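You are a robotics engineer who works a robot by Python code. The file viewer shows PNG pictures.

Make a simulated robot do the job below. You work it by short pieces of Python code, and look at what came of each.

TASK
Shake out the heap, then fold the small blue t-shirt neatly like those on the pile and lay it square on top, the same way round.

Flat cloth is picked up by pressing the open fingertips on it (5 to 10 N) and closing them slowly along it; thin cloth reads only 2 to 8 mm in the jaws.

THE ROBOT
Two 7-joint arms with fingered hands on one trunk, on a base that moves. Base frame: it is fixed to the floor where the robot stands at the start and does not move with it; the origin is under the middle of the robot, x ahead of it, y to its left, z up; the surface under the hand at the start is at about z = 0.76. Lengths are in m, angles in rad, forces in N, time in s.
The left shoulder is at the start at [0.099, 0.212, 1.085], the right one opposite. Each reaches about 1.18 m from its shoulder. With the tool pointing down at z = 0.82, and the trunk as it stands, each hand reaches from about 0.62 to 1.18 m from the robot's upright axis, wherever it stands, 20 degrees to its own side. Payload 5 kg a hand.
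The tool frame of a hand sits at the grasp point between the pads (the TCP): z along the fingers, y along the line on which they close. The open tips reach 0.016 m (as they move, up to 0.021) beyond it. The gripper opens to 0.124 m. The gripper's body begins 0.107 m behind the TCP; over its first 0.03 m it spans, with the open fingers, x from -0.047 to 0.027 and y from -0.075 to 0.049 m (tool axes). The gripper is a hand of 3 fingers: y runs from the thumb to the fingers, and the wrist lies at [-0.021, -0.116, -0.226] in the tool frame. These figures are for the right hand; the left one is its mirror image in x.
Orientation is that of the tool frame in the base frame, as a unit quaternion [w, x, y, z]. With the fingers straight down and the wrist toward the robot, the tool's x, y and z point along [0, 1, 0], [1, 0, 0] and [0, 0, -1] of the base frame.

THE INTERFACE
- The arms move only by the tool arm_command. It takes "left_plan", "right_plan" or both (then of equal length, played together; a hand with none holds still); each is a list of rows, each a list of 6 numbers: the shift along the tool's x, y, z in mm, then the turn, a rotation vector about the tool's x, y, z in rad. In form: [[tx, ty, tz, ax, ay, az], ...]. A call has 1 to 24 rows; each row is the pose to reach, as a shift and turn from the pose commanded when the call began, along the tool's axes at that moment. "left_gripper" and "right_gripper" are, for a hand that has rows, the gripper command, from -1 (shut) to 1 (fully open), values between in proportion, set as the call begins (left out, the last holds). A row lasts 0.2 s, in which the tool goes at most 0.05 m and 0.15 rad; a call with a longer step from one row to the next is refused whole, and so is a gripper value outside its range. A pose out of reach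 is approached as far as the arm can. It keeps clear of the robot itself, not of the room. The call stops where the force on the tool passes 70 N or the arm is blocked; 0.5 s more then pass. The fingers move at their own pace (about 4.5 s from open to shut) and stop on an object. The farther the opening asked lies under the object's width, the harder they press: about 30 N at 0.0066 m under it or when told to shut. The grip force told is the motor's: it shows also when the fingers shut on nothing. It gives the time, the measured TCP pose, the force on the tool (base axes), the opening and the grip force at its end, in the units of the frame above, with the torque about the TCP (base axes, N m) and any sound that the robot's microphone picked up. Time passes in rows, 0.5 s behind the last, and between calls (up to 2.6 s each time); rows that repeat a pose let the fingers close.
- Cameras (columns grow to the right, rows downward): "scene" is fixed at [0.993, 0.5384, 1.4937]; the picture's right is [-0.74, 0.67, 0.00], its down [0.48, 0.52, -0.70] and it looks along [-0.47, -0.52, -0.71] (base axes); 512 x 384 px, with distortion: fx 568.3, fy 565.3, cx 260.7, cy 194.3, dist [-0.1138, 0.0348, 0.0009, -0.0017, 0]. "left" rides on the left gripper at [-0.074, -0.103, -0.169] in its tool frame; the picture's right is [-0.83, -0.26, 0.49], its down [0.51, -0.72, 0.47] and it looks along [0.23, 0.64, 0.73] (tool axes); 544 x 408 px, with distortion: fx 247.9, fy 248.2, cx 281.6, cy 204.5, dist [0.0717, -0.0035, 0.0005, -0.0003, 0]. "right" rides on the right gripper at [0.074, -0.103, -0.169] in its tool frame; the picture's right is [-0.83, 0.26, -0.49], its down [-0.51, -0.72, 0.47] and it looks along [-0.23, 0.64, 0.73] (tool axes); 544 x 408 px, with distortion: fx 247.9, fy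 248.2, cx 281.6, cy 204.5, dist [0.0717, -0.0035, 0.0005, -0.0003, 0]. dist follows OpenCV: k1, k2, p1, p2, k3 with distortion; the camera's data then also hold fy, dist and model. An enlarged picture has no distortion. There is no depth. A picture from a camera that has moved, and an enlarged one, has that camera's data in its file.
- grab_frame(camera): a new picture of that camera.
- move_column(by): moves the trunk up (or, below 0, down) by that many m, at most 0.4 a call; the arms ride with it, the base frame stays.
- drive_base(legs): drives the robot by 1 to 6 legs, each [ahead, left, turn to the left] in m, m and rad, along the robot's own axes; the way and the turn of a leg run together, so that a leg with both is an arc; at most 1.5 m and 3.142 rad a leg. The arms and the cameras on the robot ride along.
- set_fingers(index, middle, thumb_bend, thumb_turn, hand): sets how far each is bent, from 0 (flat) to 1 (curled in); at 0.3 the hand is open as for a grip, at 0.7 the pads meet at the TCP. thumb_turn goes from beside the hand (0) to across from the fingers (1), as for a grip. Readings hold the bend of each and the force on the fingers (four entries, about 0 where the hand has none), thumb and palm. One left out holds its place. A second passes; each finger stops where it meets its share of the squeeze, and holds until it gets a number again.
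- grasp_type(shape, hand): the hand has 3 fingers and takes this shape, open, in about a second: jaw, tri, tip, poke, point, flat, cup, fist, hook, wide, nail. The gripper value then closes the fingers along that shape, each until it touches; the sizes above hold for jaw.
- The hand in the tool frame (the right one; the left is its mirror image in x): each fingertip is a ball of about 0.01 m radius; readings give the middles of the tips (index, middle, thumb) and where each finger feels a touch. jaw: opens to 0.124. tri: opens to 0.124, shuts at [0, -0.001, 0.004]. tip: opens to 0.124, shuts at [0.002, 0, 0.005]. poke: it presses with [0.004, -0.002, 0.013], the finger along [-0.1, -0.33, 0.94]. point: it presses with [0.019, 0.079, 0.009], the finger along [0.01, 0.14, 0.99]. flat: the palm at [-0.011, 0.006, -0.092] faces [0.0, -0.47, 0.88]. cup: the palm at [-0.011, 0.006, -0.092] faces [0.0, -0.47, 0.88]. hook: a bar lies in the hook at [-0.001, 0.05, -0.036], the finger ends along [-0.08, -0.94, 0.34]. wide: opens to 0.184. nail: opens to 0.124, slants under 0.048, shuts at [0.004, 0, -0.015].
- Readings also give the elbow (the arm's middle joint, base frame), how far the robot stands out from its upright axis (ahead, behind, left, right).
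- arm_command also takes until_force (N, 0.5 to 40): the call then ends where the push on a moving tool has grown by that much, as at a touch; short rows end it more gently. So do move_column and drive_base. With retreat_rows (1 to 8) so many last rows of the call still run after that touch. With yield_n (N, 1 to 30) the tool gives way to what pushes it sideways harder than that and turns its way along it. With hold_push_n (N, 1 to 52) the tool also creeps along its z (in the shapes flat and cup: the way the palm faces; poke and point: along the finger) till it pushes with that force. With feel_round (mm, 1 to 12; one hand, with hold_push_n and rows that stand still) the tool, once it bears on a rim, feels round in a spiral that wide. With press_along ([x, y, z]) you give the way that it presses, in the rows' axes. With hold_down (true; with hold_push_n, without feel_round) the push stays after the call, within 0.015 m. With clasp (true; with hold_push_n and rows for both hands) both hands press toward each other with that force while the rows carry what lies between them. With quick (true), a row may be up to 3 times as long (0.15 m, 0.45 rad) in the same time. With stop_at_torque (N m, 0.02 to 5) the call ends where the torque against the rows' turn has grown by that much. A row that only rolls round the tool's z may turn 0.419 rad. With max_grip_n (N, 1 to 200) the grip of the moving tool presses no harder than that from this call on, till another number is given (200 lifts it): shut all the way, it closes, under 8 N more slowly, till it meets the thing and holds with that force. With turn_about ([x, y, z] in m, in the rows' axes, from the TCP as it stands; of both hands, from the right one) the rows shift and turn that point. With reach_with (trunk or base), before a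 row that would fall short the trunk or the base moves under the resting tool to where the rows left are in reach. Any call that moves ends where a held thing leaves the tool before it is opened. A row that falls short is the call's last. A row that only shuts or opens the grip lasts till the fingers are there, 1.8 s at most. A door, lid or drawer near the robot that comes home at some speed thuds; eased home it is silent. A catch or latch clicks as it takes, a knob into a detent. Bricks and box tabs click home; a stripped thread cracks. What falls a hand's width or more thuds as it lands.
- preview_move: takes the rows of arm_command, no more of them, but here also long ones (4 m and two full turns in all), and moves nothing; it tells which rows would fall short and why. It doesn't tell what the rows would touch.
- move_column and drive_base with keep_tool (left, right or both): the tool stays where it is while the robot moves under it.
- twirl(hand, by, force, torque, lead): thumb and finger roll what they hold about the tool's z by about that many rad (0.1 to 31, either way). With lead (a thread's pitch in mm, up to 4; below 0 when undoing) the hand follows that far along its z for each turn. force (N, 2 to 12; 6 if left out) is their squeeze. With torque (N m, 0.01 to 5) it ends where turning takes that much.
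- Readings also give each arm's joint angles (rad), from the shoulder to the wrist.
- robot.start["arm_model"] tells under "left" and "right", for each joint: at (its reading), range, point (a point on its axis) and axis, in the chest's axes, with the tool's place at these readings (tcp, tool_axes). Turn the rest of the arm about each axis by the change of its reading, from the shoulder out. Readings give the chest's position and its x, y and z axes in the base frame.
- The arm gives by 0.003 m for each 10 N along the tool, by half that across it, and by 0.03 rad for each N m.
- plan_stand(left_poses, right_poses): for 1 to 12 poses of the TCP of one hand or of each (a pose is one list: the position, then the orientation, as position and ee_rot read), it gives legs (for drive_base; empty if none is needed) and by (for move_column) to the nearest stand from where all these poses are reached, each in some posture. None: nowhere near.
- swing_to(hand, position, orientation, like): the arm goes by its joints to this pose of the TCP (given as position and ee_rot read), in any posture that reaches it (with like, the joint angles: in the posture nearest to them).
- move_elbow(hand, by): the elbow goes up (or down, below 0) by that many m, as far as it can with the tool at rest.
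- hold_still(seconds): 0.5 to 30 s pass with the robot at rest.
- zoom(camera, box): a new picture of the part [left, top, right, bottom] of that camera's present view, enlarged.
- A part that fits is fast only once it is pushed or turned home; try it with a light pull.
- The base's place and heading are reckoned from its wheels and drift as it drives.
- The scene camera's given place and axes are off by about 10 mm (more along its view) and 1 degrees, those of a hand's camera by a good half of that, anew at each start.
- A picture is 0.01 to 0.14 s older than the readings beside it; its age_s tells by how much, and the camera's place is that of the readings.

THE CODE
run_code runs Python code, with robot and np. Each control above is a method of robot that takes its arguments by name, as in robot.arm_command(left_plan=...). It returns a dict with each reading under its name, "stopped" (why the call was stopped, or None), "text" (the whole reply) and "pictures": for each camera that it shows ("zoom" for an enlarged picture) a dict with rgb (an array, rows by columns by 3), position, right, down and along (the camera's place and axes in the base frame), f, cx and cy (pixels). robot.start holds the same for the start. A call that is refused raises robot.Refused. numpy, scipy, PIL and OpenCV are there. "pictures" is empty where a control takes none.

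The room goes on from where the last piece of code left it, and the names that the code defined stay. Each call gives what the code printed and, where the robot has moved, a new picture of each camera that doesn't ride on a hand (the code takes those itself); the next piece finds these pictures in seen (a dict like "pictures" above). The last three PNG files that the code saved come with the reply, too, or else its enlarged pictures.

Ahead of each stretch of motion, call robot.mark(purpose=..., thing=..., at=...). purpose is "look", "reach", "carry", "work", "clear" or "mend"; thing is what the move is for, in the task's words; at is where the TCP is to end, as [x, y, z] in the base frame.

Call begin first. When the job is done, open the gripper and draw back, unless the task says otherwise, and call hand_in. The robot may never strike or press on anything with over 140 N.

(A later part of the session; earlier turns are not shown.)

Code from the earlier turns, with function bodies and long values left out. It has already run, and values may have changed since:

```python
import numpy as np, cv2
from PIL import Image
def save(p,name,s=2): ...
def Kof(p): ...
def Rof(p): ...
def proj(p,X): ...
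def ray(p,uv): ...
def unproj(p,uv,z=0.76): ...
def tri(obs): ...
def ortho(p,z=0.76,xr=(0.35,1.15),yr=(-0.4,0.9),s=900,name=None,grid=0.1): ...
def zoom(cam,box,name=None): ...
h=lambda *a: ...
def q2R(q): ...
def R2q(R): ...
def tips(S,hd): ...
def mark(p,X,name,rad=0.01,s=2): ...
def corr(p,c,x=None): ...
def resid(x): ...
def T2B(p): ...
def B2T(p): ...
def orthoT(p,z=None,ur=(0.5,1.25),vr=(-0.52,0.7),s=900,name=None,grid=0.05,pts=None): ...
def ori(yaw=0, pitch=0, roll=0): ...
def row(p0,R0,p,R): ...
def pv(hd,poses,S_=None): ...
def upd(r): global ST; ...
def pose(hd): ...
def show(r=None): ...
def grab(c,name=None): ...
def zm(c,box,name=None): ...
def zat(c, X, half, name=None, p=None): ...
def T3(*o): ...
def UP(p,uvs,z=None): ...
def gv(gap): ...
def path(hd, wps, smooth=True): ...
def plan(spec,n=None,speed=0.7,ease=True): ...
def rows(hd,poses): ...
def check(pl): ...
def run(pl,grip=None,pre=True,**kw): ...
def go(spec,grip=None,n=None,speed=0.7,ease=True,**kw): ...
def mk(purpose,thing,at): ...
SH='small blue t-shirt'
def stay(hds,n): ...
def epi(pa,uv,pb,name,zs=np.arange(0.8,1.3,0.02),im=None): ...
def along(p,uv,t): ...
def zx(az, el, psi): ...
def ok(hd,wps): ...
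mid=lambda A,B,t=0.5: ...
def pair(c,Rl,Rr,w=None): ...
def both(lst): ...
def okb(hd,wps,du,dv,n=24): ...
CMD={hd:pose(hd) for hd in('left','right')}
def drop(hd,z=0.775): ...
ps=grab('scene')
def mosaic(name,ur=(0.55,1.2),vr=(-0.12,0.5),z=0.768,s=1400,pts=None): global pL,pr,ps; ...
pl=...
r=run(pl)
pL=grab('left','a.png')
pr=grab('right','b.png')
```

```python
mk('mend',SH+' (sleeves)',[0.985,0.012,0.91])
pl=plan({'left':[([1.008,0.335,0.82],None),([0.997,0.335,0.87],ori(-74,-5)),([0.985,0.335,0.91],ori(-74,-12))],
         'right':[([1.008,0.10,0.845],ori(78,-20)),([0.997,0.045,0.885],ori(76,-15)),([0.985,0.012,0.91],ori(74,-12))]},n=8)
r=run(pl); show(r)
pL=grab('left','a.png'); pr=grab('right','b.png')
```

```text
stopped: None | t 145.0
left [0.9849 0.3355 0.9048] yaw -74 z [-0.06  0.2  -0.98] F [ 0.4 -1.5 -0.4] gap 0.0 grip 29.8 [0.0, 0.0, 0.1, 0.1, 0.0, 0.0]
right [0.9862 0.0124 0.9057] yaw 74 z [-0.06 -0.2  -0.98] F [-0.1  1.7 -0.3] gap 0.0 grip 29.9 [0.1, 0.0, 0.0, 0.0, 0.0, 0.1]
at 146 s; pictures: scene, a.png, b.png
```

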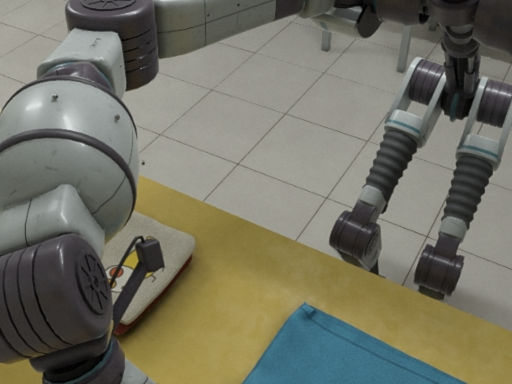

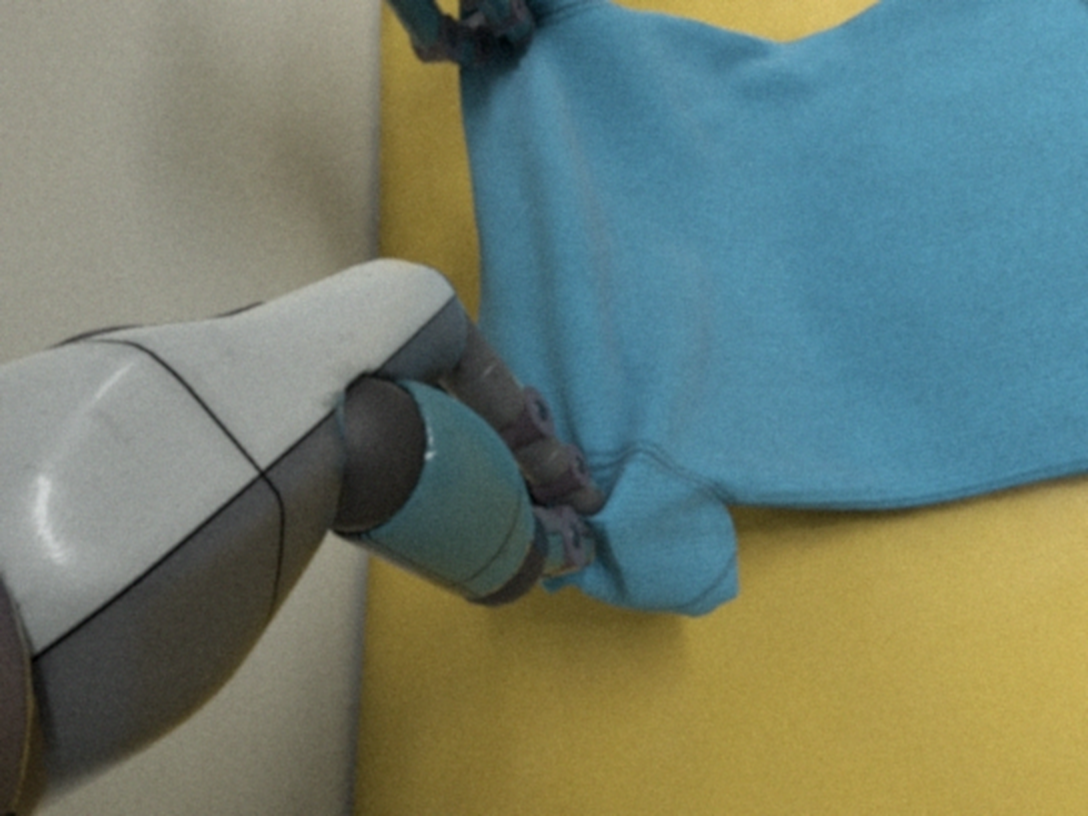

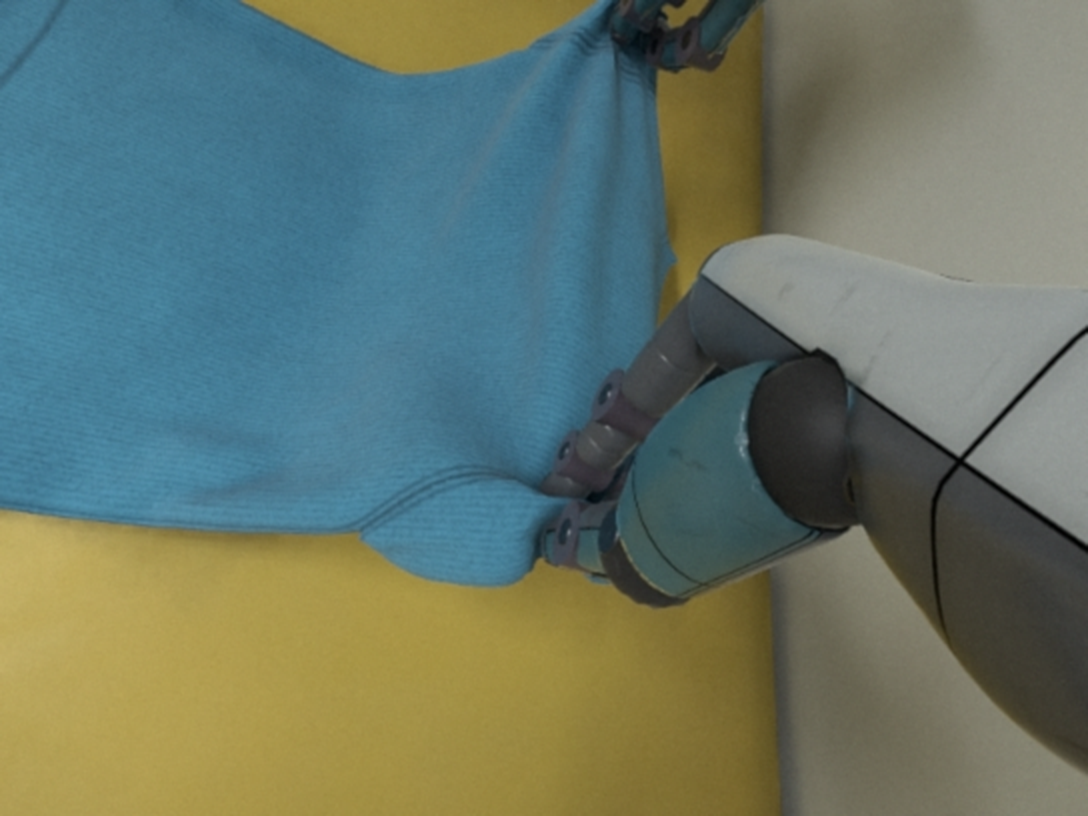

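```python
zl=zm('left',[250,220,400,330],'a.png'); zr=zm('right',[165,215,315,325],'b.png')
```

```text
at 146 s; pictures: a.png, b.png
```

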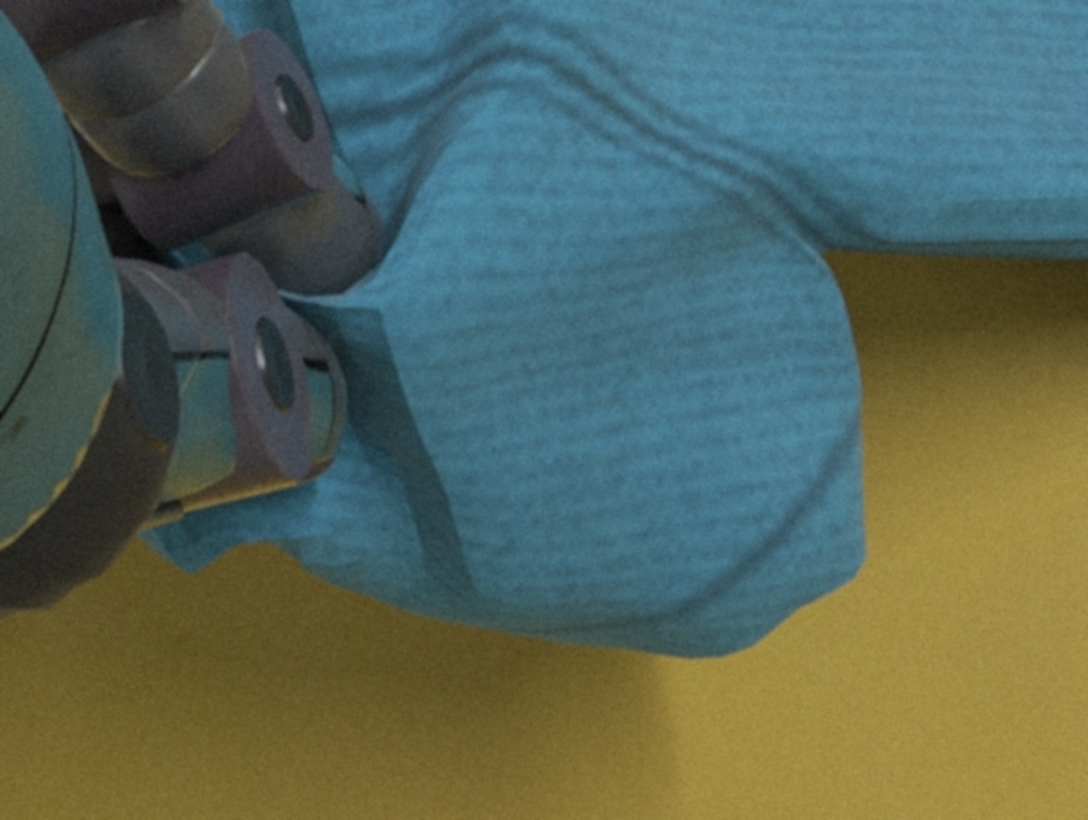

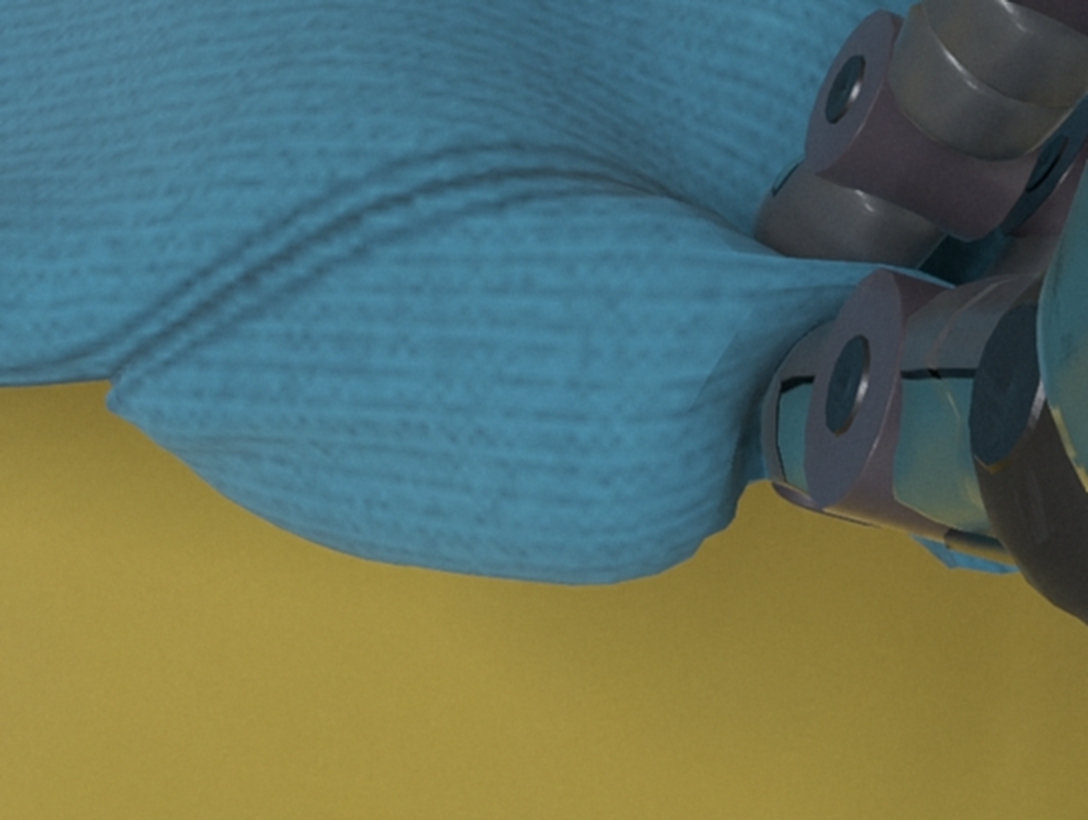

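```python
mk('mend',SH+' (sleeves)',[1.008,0.07,0.80])
pl=plan({'left':[([0.997,0.328,0.865],ori(-74,-15)),([1.005,0.30,0.825],ori(-74,-15)),([1.008,0.275,0.80],ori(-72,-10))],
         'right':[([0.997,0.019,0.865],ori(74,-15)),([1.005,0.047,0.825],ori(74,-15)),([1.008,0.072,0.80],ori(74,-10))]},n=8)
r=run(pl); show(r)
pL=grab('left','a.png'); pr=grab('right','b.png')
```

```text
stopped: None | t 148.0
left [1.0083 0.2753 0.7955] yaw -72 z [-0.05  0.17 -0.99] F [-0.3  0.6  0.4] gap 0.0 grip 29.4 [0.1, 0.0, 0.0, 0.1, 0.0, 0.1]
right [1.0086 0.0711 0.7956] yaw 74 z [-0.05 -0.17 -0.98] F [ 0.4 -0.3  0.3] gap 0.0 grip 30.1 [0.1, 0.1, 0.0, 0.0, 0.0, 0.1]
at 148 s; pictures: scene, a.png, b.png
```

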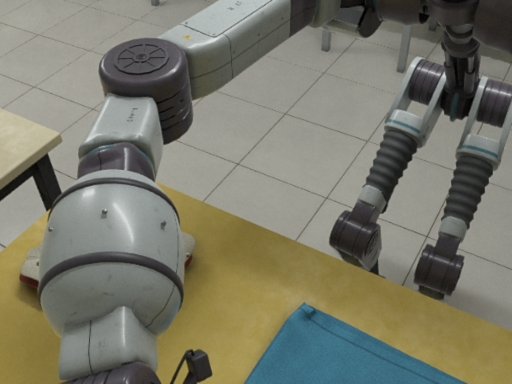

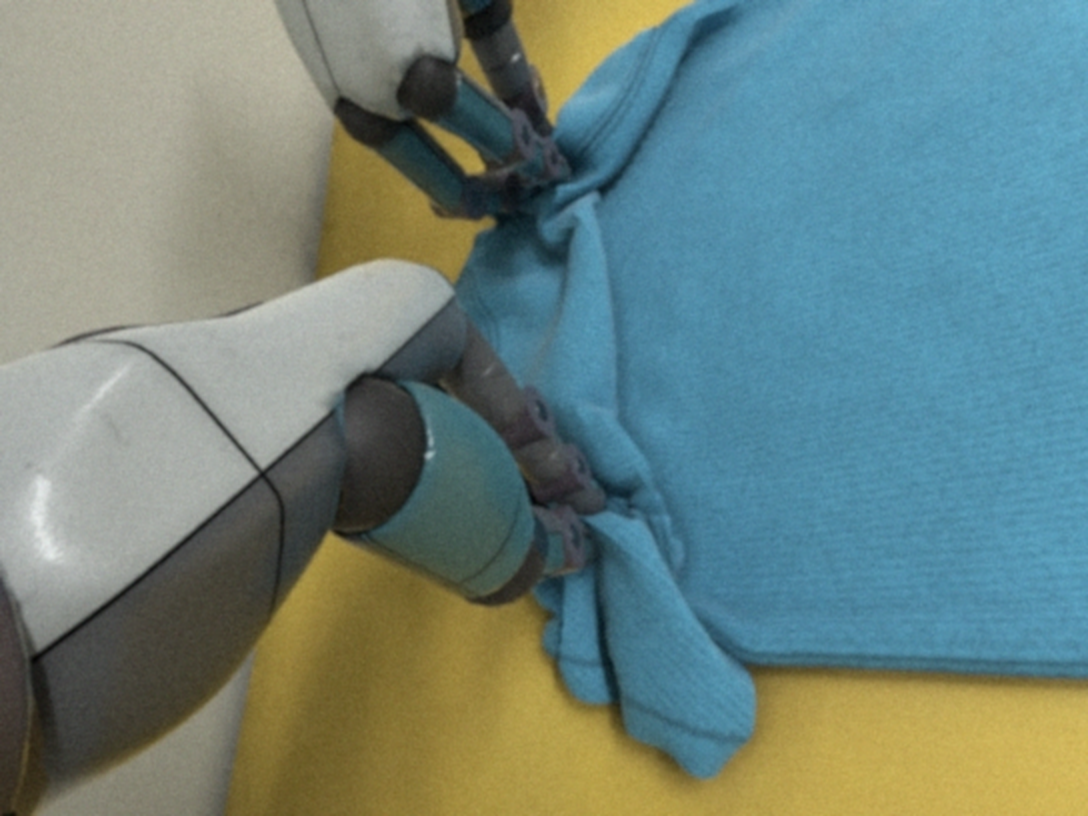

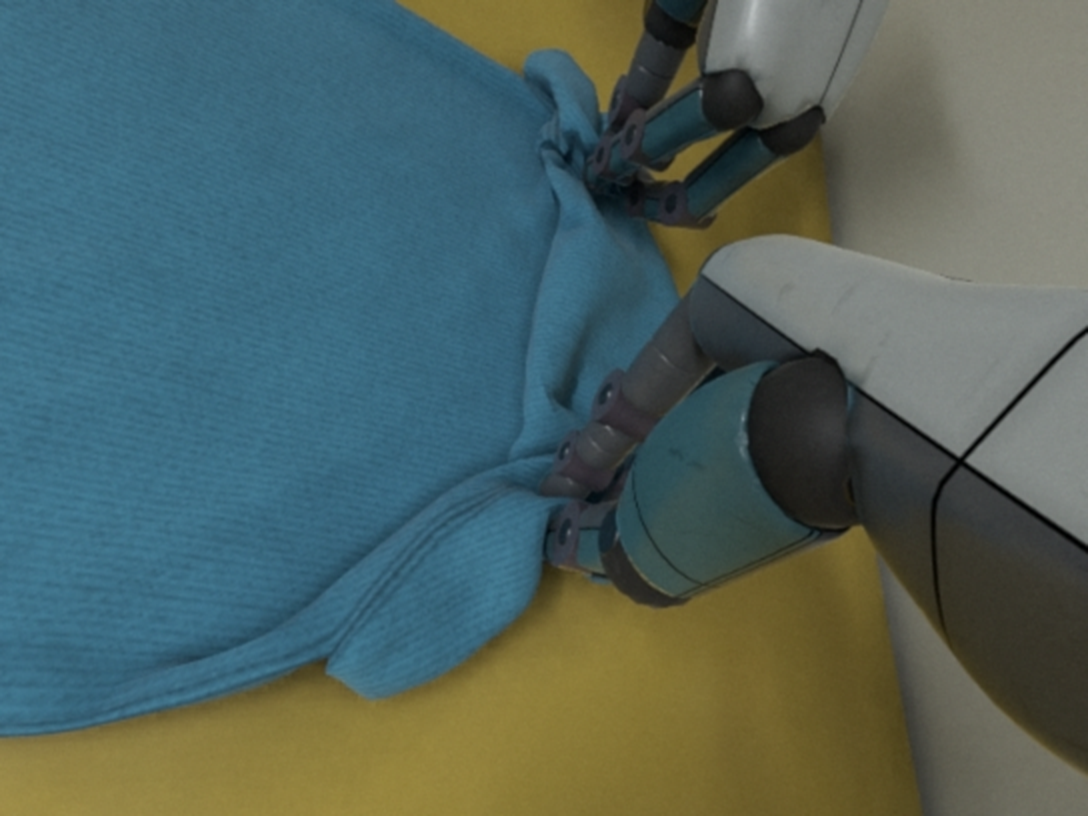

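```python
mk('work','spread the t-shirt face down',[1.028,0.335,0.795])
pl=plan({'left':[([1.02,0.31,0.802],ori(-73,-5)),([1.028,0.334,0.797],ori(-74,0))],
         'right':[([1.02,0.035,0.802],ori(74,-5)),([1.026,0.011,0.795],ori(74,0))]},n=6)
r=run(pl); show(r)
pL=grab('left','a.png'); pr=grab('right','b.png')
```

```text
stopped: None | t 149.7
left [1.0281 0.3336 0.7925] yaw -74 z [-0. -0. -1.] F [ 0.2 -0.5 -0.1] gap 0.0 grip 30.6 [0.1, 0.0, 0.0, 0.0, 0.0, 0.0]
right [1.0271 0.0113 0.7908] yaw 74 z [-0. -0. -1.] F [ 0.   0.7 -0.2] gap 0.0 grip 29.5 [0.0, 0.0, 0.0, 0.1, 0.0, 0.0]
at 150 s; pictures: scene, a.png, b.png
```

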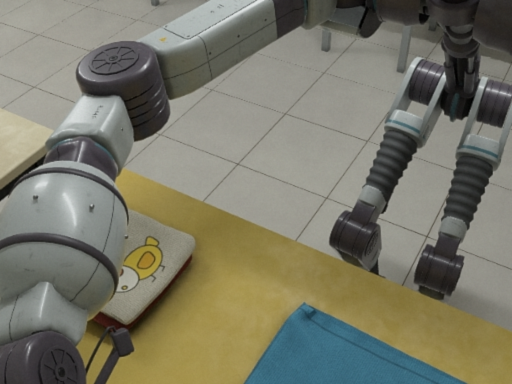

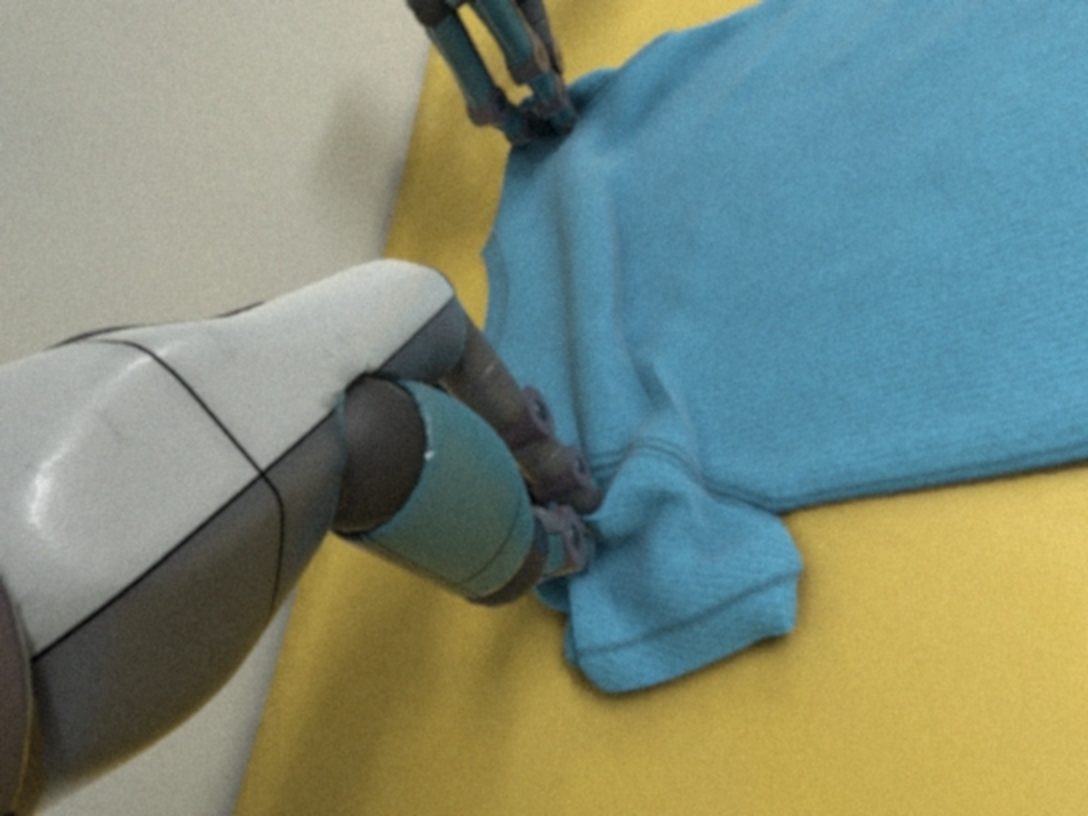

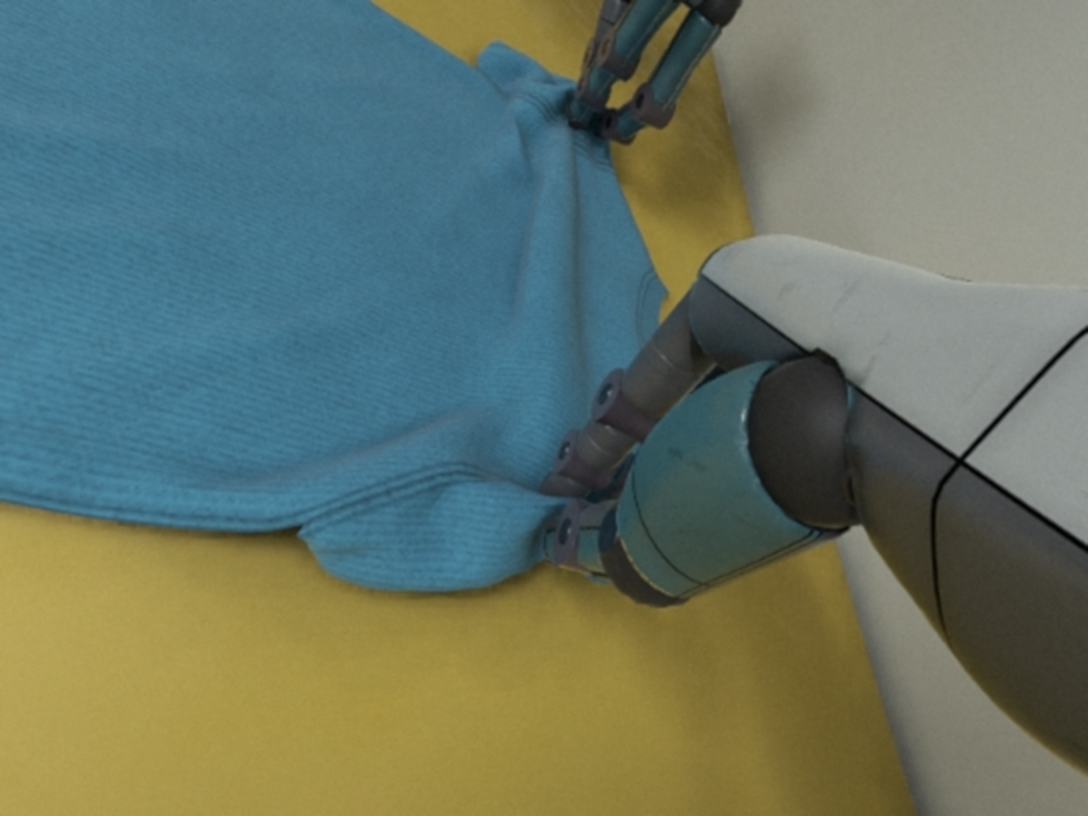

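```python
mk('reach',SH+' (sleeve ends)',[0.98,0.385,0.78])
pl=plan({'left':[([1.025,0.34,0.825],None),([0.99,0.39,0.87],ori(-66,0))],'right':[([1.025,0.007,0.825],None),([1.0,-0.02,0.87],ori(74,0))]},n=7)
for hd in pl: pl[hd]=[CMD[hd]]*5+pl[hd]
r=run(pl,grip={'left':0.035,'right':0.035}); show(r)
pL=grab('left'); pr=grab('right')
zl=zat('left',[0.99,0.36,0.77],0.12,'a.png'); zr=zat('right',[0.98,0.01,0.77],0.12,'b.png')
A=orthoT(pL,0.768,(0.8,1.15),(0.17,0.47),1800,'x.png'); B=orthoT(pr,0.768,(0.8,1.15),(-0.13,0.17),1800,'y.png')
Image.fromarray(np.hstack([np.array(Image.open('x.png')),np.array(Image.open('y.png'))])).save('c.png')
import os; os.remove('x.png'); os.remove('y.png')
```

```text
stopped: None | t 153.4
left [0.9904 0.3904 0.8652] yaw -66 z [-0. -0. -1.] F [0.4 0.2 0.1] gap 0.0376 grip 0.1 [0.0, 0.0, 0.1, 0.1, 0.1, 0.0]
right [ 1.0009 -0.0205  0.8657] yaw 74 z [-0. -0. -1.] F [ 0.1 -0.  -0.3] gap 0.0371 grip 0.1 [0.0, 0.0, 0.0, 0.0, 0.0, 0.1]
at 153 s; pictures: scene, a.png, b.png, c.png
```

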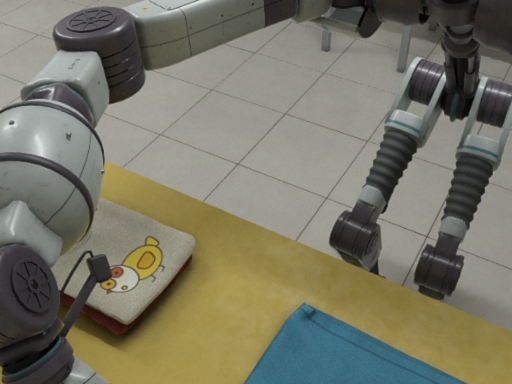

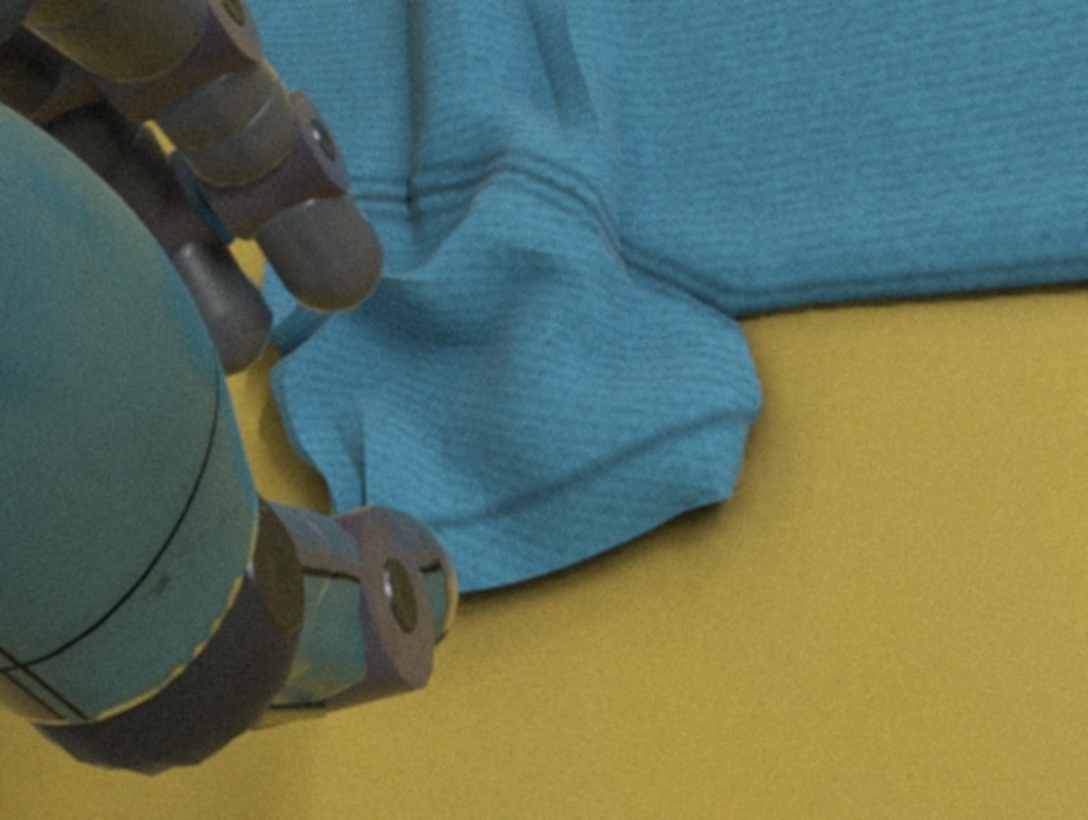

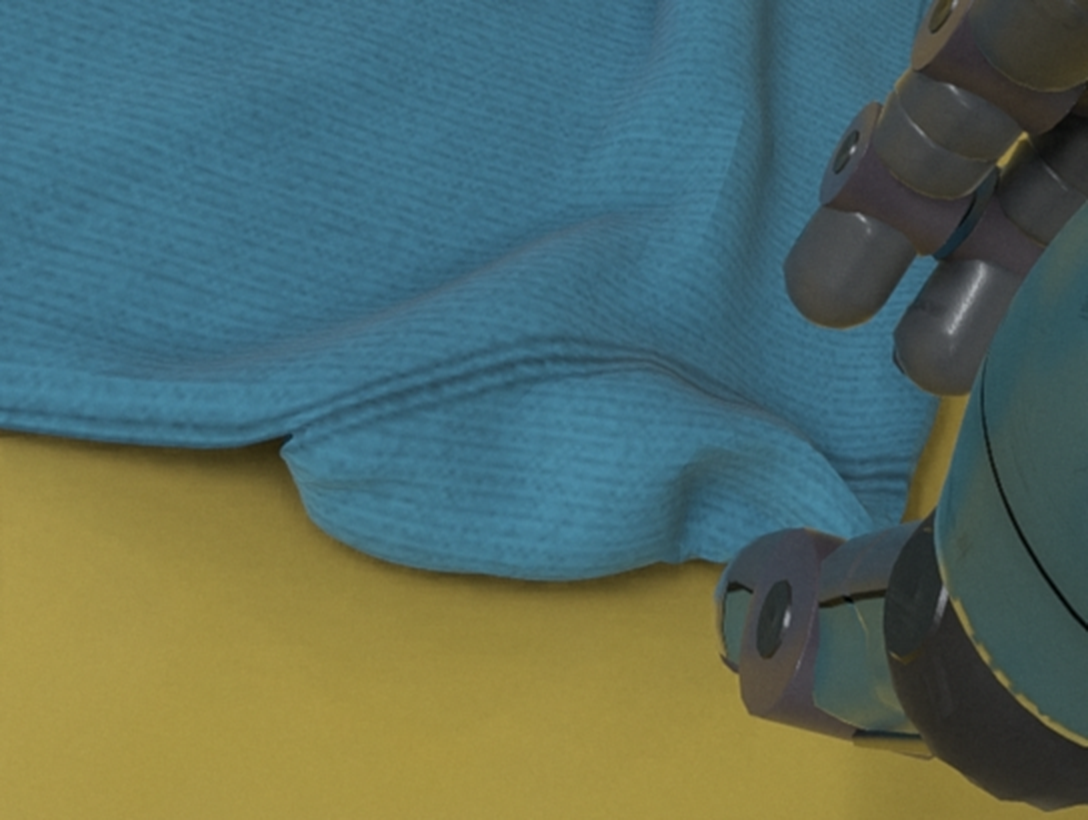

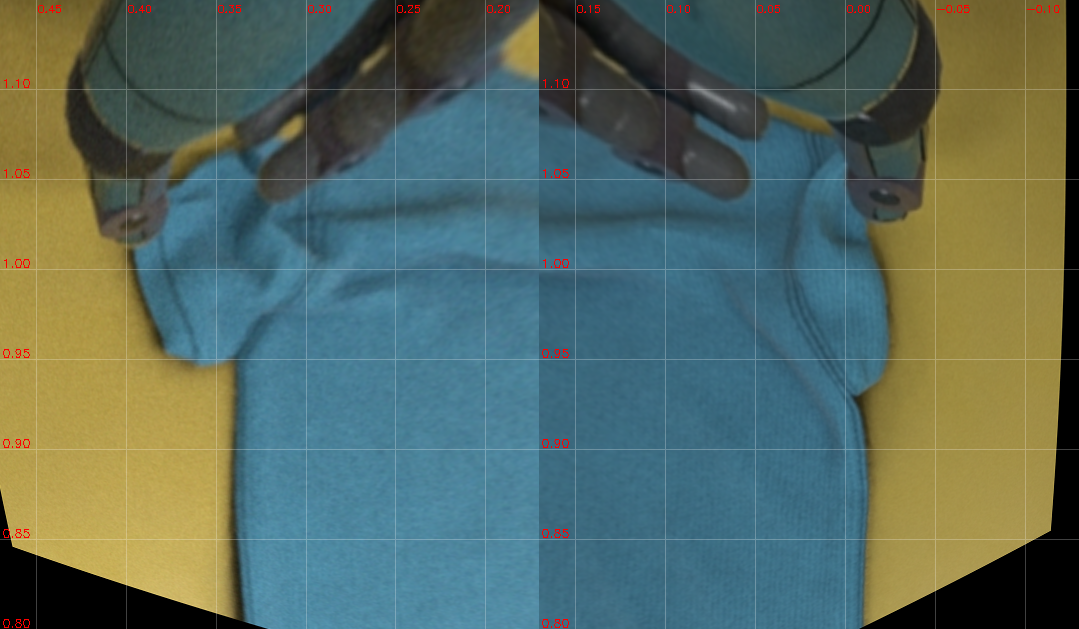

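```python
mk('reach',SH+' (left sleeve end, right shoulder)',[1.012,0.368,0.78])
GL=np.array([1.012,0.368,0.786]); GR=np.array([1.03,0.068,0.788]); Rl=ori(-74,2); Rr=ori(68,2)
pl=plan({'left':[(GL+[0,0.003,0.04],Rl),(GL,Rl)],'right':[(GR+[0,-0.01,0.045],Rr),(GR,Rr)]},n=7)
r=run(pl,grip={'left':0.032,'right':0.041}); show(r)
r=run(stay(['left','right'],5),pre=False,hold_push_n=7); show(r)
zl=zat('left',pose('left')[0],0.09,'a.png'); zr=zat('right',pose('right')[0],0.09,'b.png')
```

```text
stopped: None | t 155.5
left [1.0122 0.3686 0.7824] yaw -74 z [ 0.01 -0.03 -1.  ] F [0.2 0.  2.7] gap 0.0315 grip 0.0 [0.0, 0.0, 0.0, 0.1, 0.1, 0.0]
right [1.0305 0.0683 0.7835] yaw 68 z [ 0.01  0.03 -1.  ] F [0.2 0.4 0. ] gap 0.0413 grip 0.0 [0.0, 0.0, 0.0, 0.0, 0.0, 0.0]
stopped: None | t 157.1
left [1.0127 0.3681 0.7822] yaw -74 z [ 0.01 -0.03 -1.  ] F [0.6 0.6 6.8] gap 0.0313 grip 0.1 [0.0, 0.0, 0.0, 0.0, 0.0, 0.0]
right [1.0306 0.0672 0.7779] yaw 68 z [ 0.01  0.03 -1.  ] F [-0.3 -0.6  5.4] gap 0.0418 grip 0.1 [0.0, 0.1, 0.0, 0.1, 0.1, 0.1]
at 157 s; pictures: scene, a.png, b.png
```

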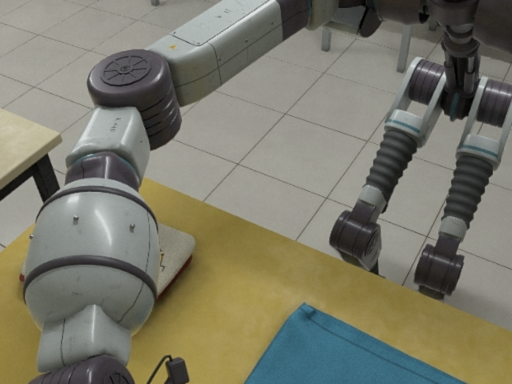

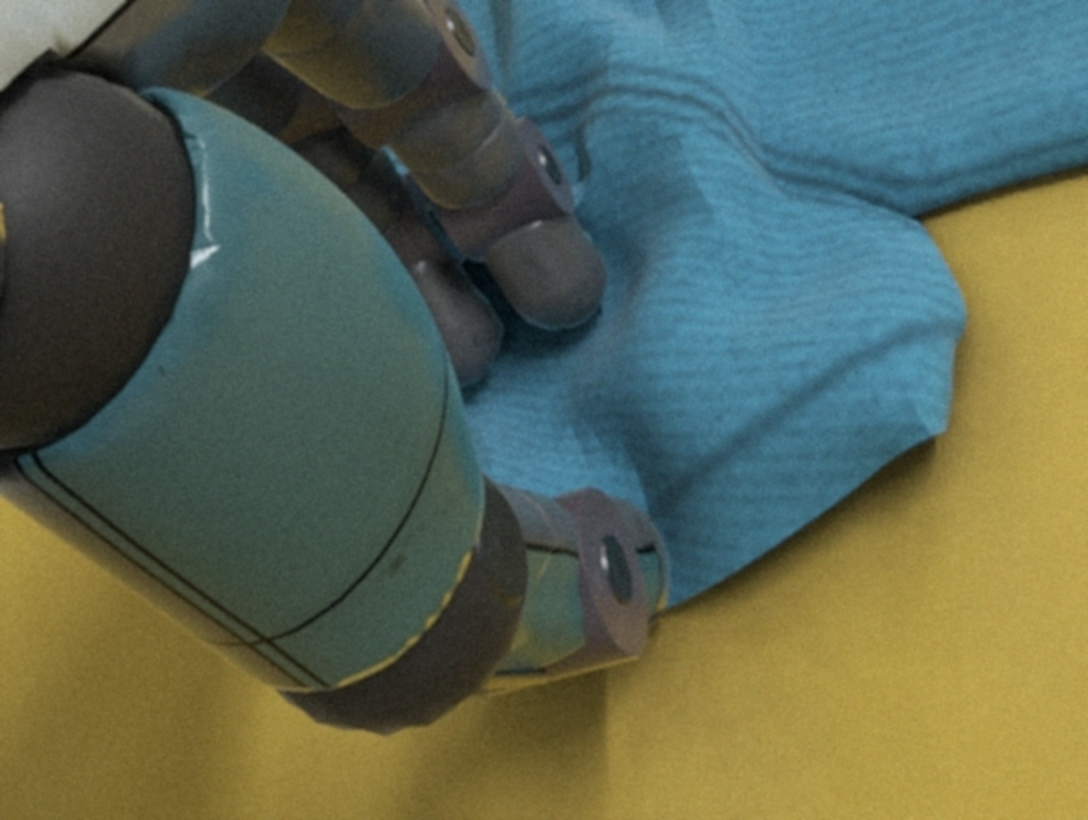

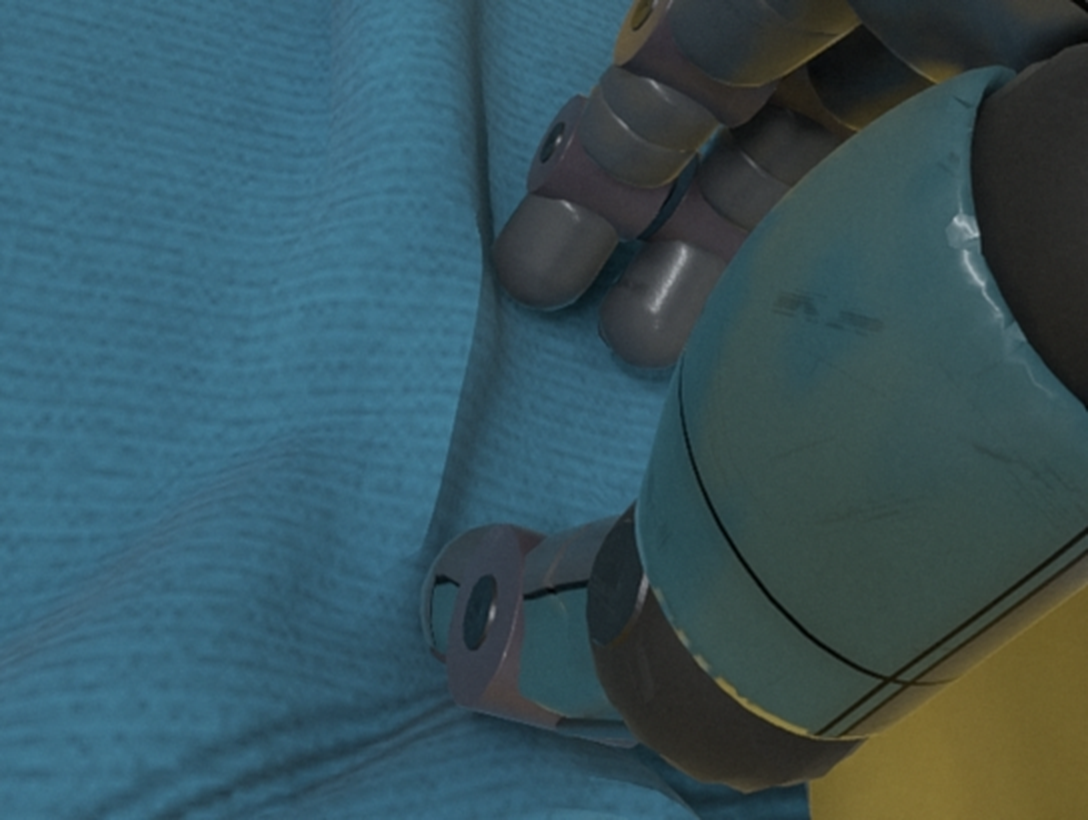

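```python
def pinch(moves,n=8,f=7):
    pl={hd:[(CMD[hd][0]+np.array(d,float)*min(1,(i+1)/(n-1)),CMD[hd][1]) for i in range(n)] for hd,d in moves.items()}
    return run(pl,grip={hd:0 for hd in moves},pre=False,hold_push_n=f)
r=pinch({'left':[0.002,-0.008,0],'right':[0.004,0.012,0]}); show(r)
mk('mend',SH+' (right sleeve)',[1.01,0.10,0.89])
r=go({'right':[([1.03,0.082,0.81],None),([1.01,0.10,0.895],ori(72,-8))]},n=6); show(r)
pL=grab('left','a.png'); pr=grab('right','b.png')
```

```text
stopped: None | t 159.2
left [1.0139 0.361  0.7821] yaw -74 z [ 0.01 -0.03 -1.  ] F [-0.8  0.6  5.4] gap 0.0 grip 30.2 [0.1, 0.0, 0.0, 0.1, 0.1, 0.0]
right [1.0341 0.0804 0.7781] yaw 68 z [ 0.01  0.03 -1.  ] F [0.1 0.8 7. ] gap 0.0 grip 16.3 [0.0, 0.0, 0.0, 0.0, 0.1, 0.0]
stopped: None | t 161.7
left [1.0144 0.3603 0.7818] yaw -74 z [ 0.01 -0.03 -1.  ] F [-0.5  0.4  6.4] gap 0.0 grip 30.0 [0.1, 0.0, 0.0, 0.0, 0.0, 0.0]
right [1.0109 0.0998 0.8899] yaw 72 z [-0.04 -0.13 -0.99] F [-0.   0.3 -0.4] gap 0.0 grip 29.7 [0.1, 0.1, 0.0, 0.0, 0.0, 0.1]
at 162 s; pictures: scene, a.png, b.png
```

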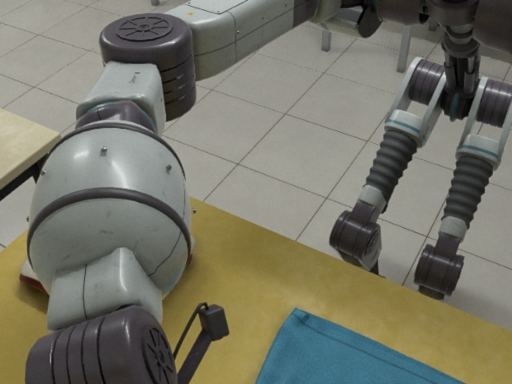

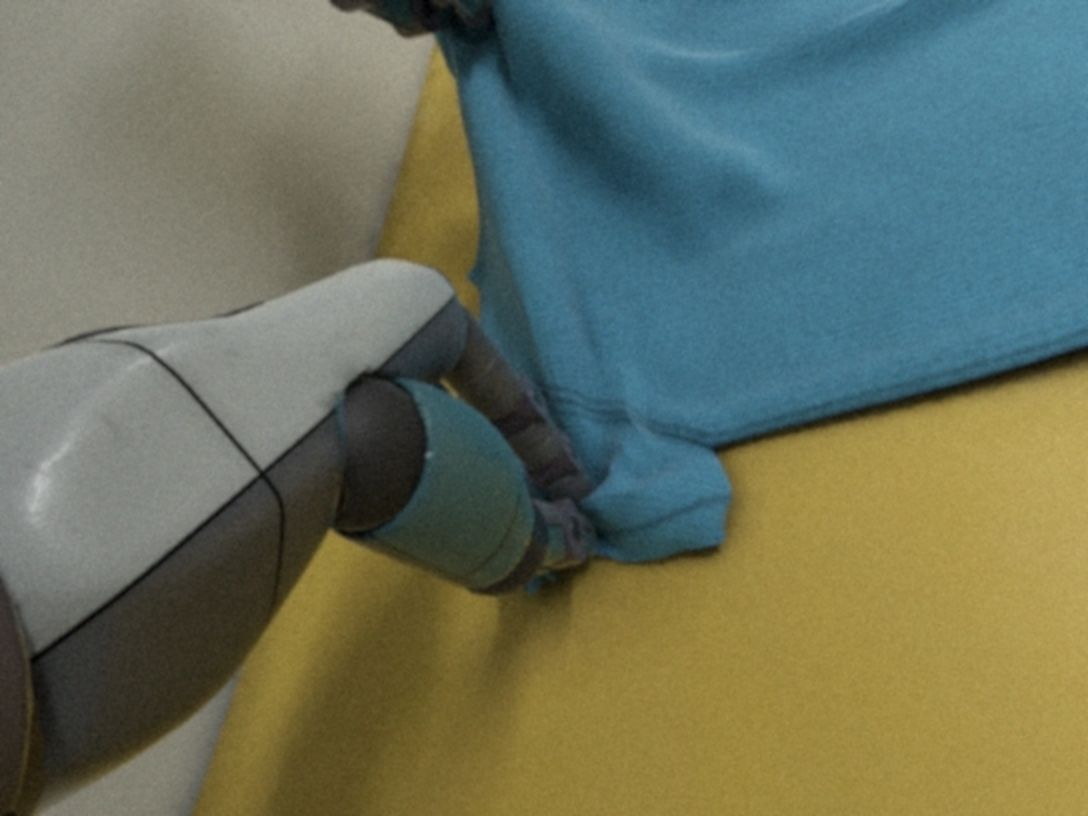

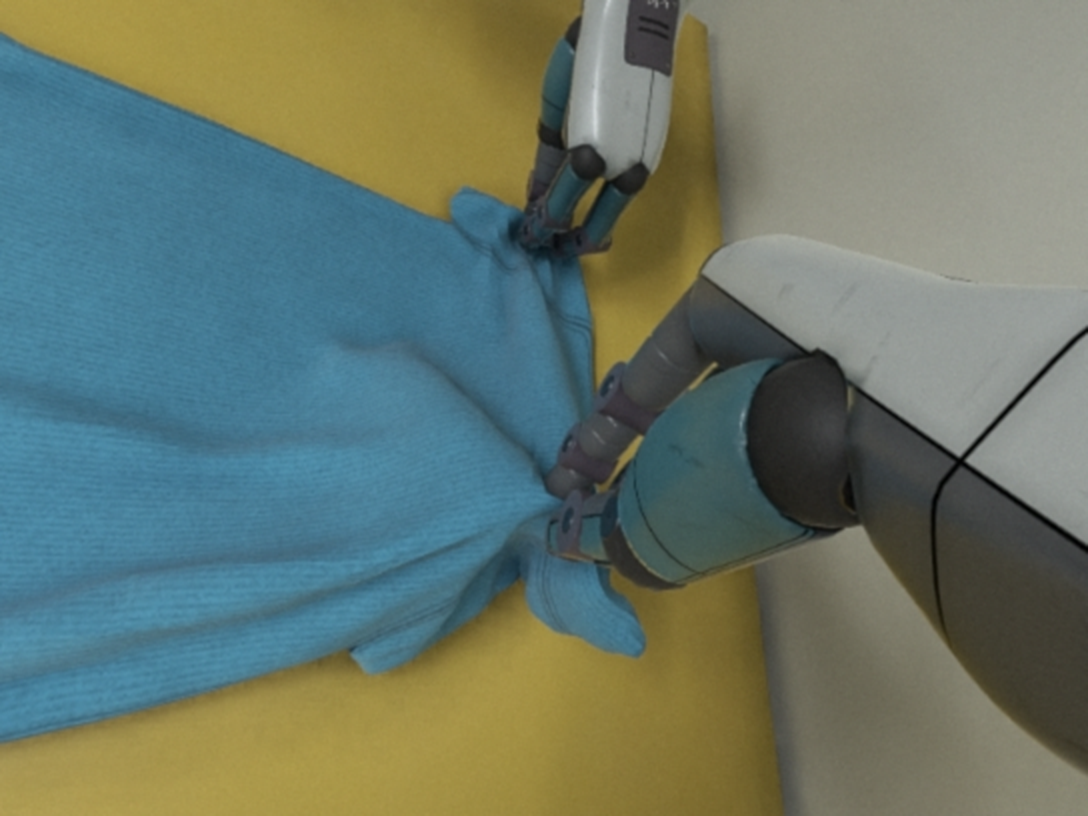

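```python
zr=zm('right',[160,240,340,350],'a.png'); print(UP(pr,[(365,672),(350,652),(640,655),(520,580)],0.775))
```

```text
[[0.9565 0.0366 0.775 ]
 [0.9476 0.0448 0.775 ]
 [1.117  0.0511 0.775 ]
 [1.0323 0.0858 0.775 ]]
at 162 s; pictures: a.png
```

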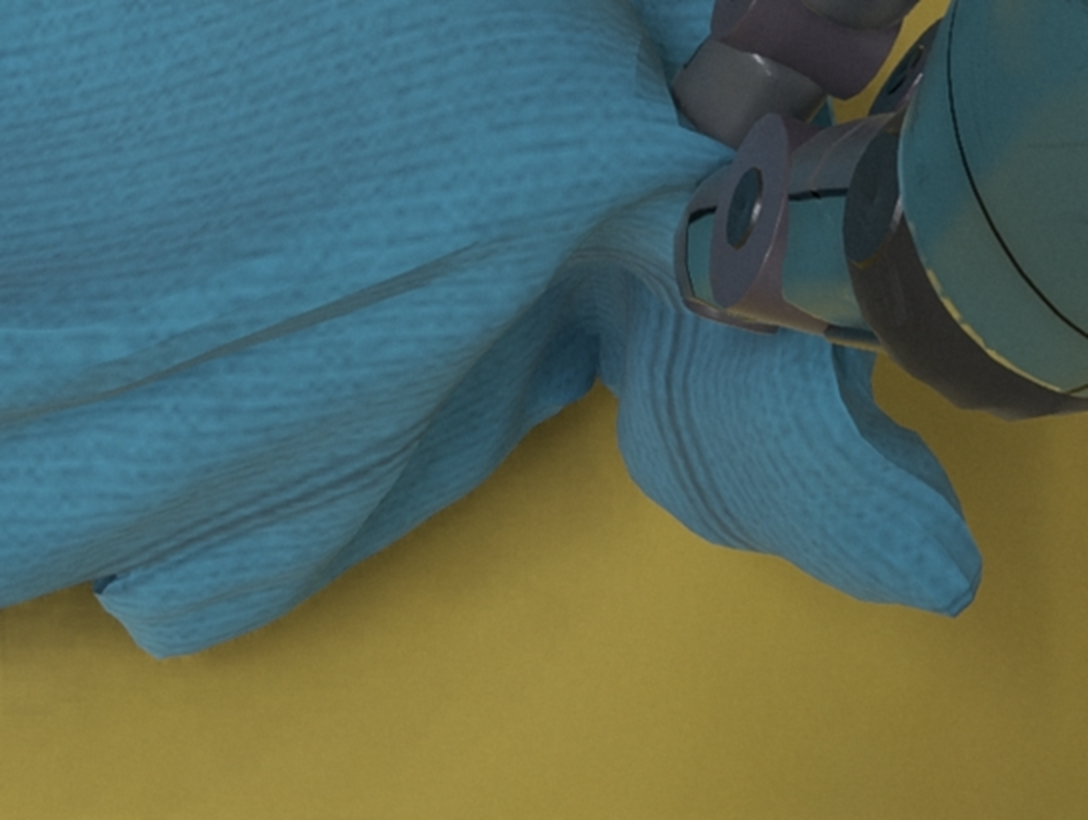

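```python
mk('mend',SH+' (right sleeve)',[0.965,-0.02,0.975])
pl=plan({'left':[([1.005,0.345,0.85],ori(-70,0)),([0.955,0.265,0.955],ori(-62,0))],
         'right':[([0.995,0.065,0.93],ori(72,-8)),([0.965,-0.02,0.975],ori(72,-8))]},n=8)
print([round(float(np.linalg.norm(a[0]-b[0])),3) for a,b in zip(pl['left'],pl['right'])])
r=run(pl); show(r)
pL=grab('left','a.png'); pr=grab('right','b.png'); zr=zm('right',[160,220,360,350],'c.png')
```

```text
[0.286, 0.289, 0.292, 0.293, 0.293, 0.291, 0.288, 0.286]
stopped: None | t 164.6
left [0.956  0.2652 0.9516] yaw -62 z [-0. -0. -1.] F [ 0.  -0.2  0. ] gap 0.0 grip 30.4 [0.0, 0.1, 0.0, 0.0, 0.0, 0.0]
right [ 0.9663 -0.0212  0.9698] yaw 72 z [-0.05 -0.13 -0.99] F [-0.2  0.5 -0.5] gap 0.0 grip 29.9 [0.1, 0.0, 0.0, 0.0, 0.0, 0.1]
at 165 s; pictures: scene, a.png, b.png, c.png
```

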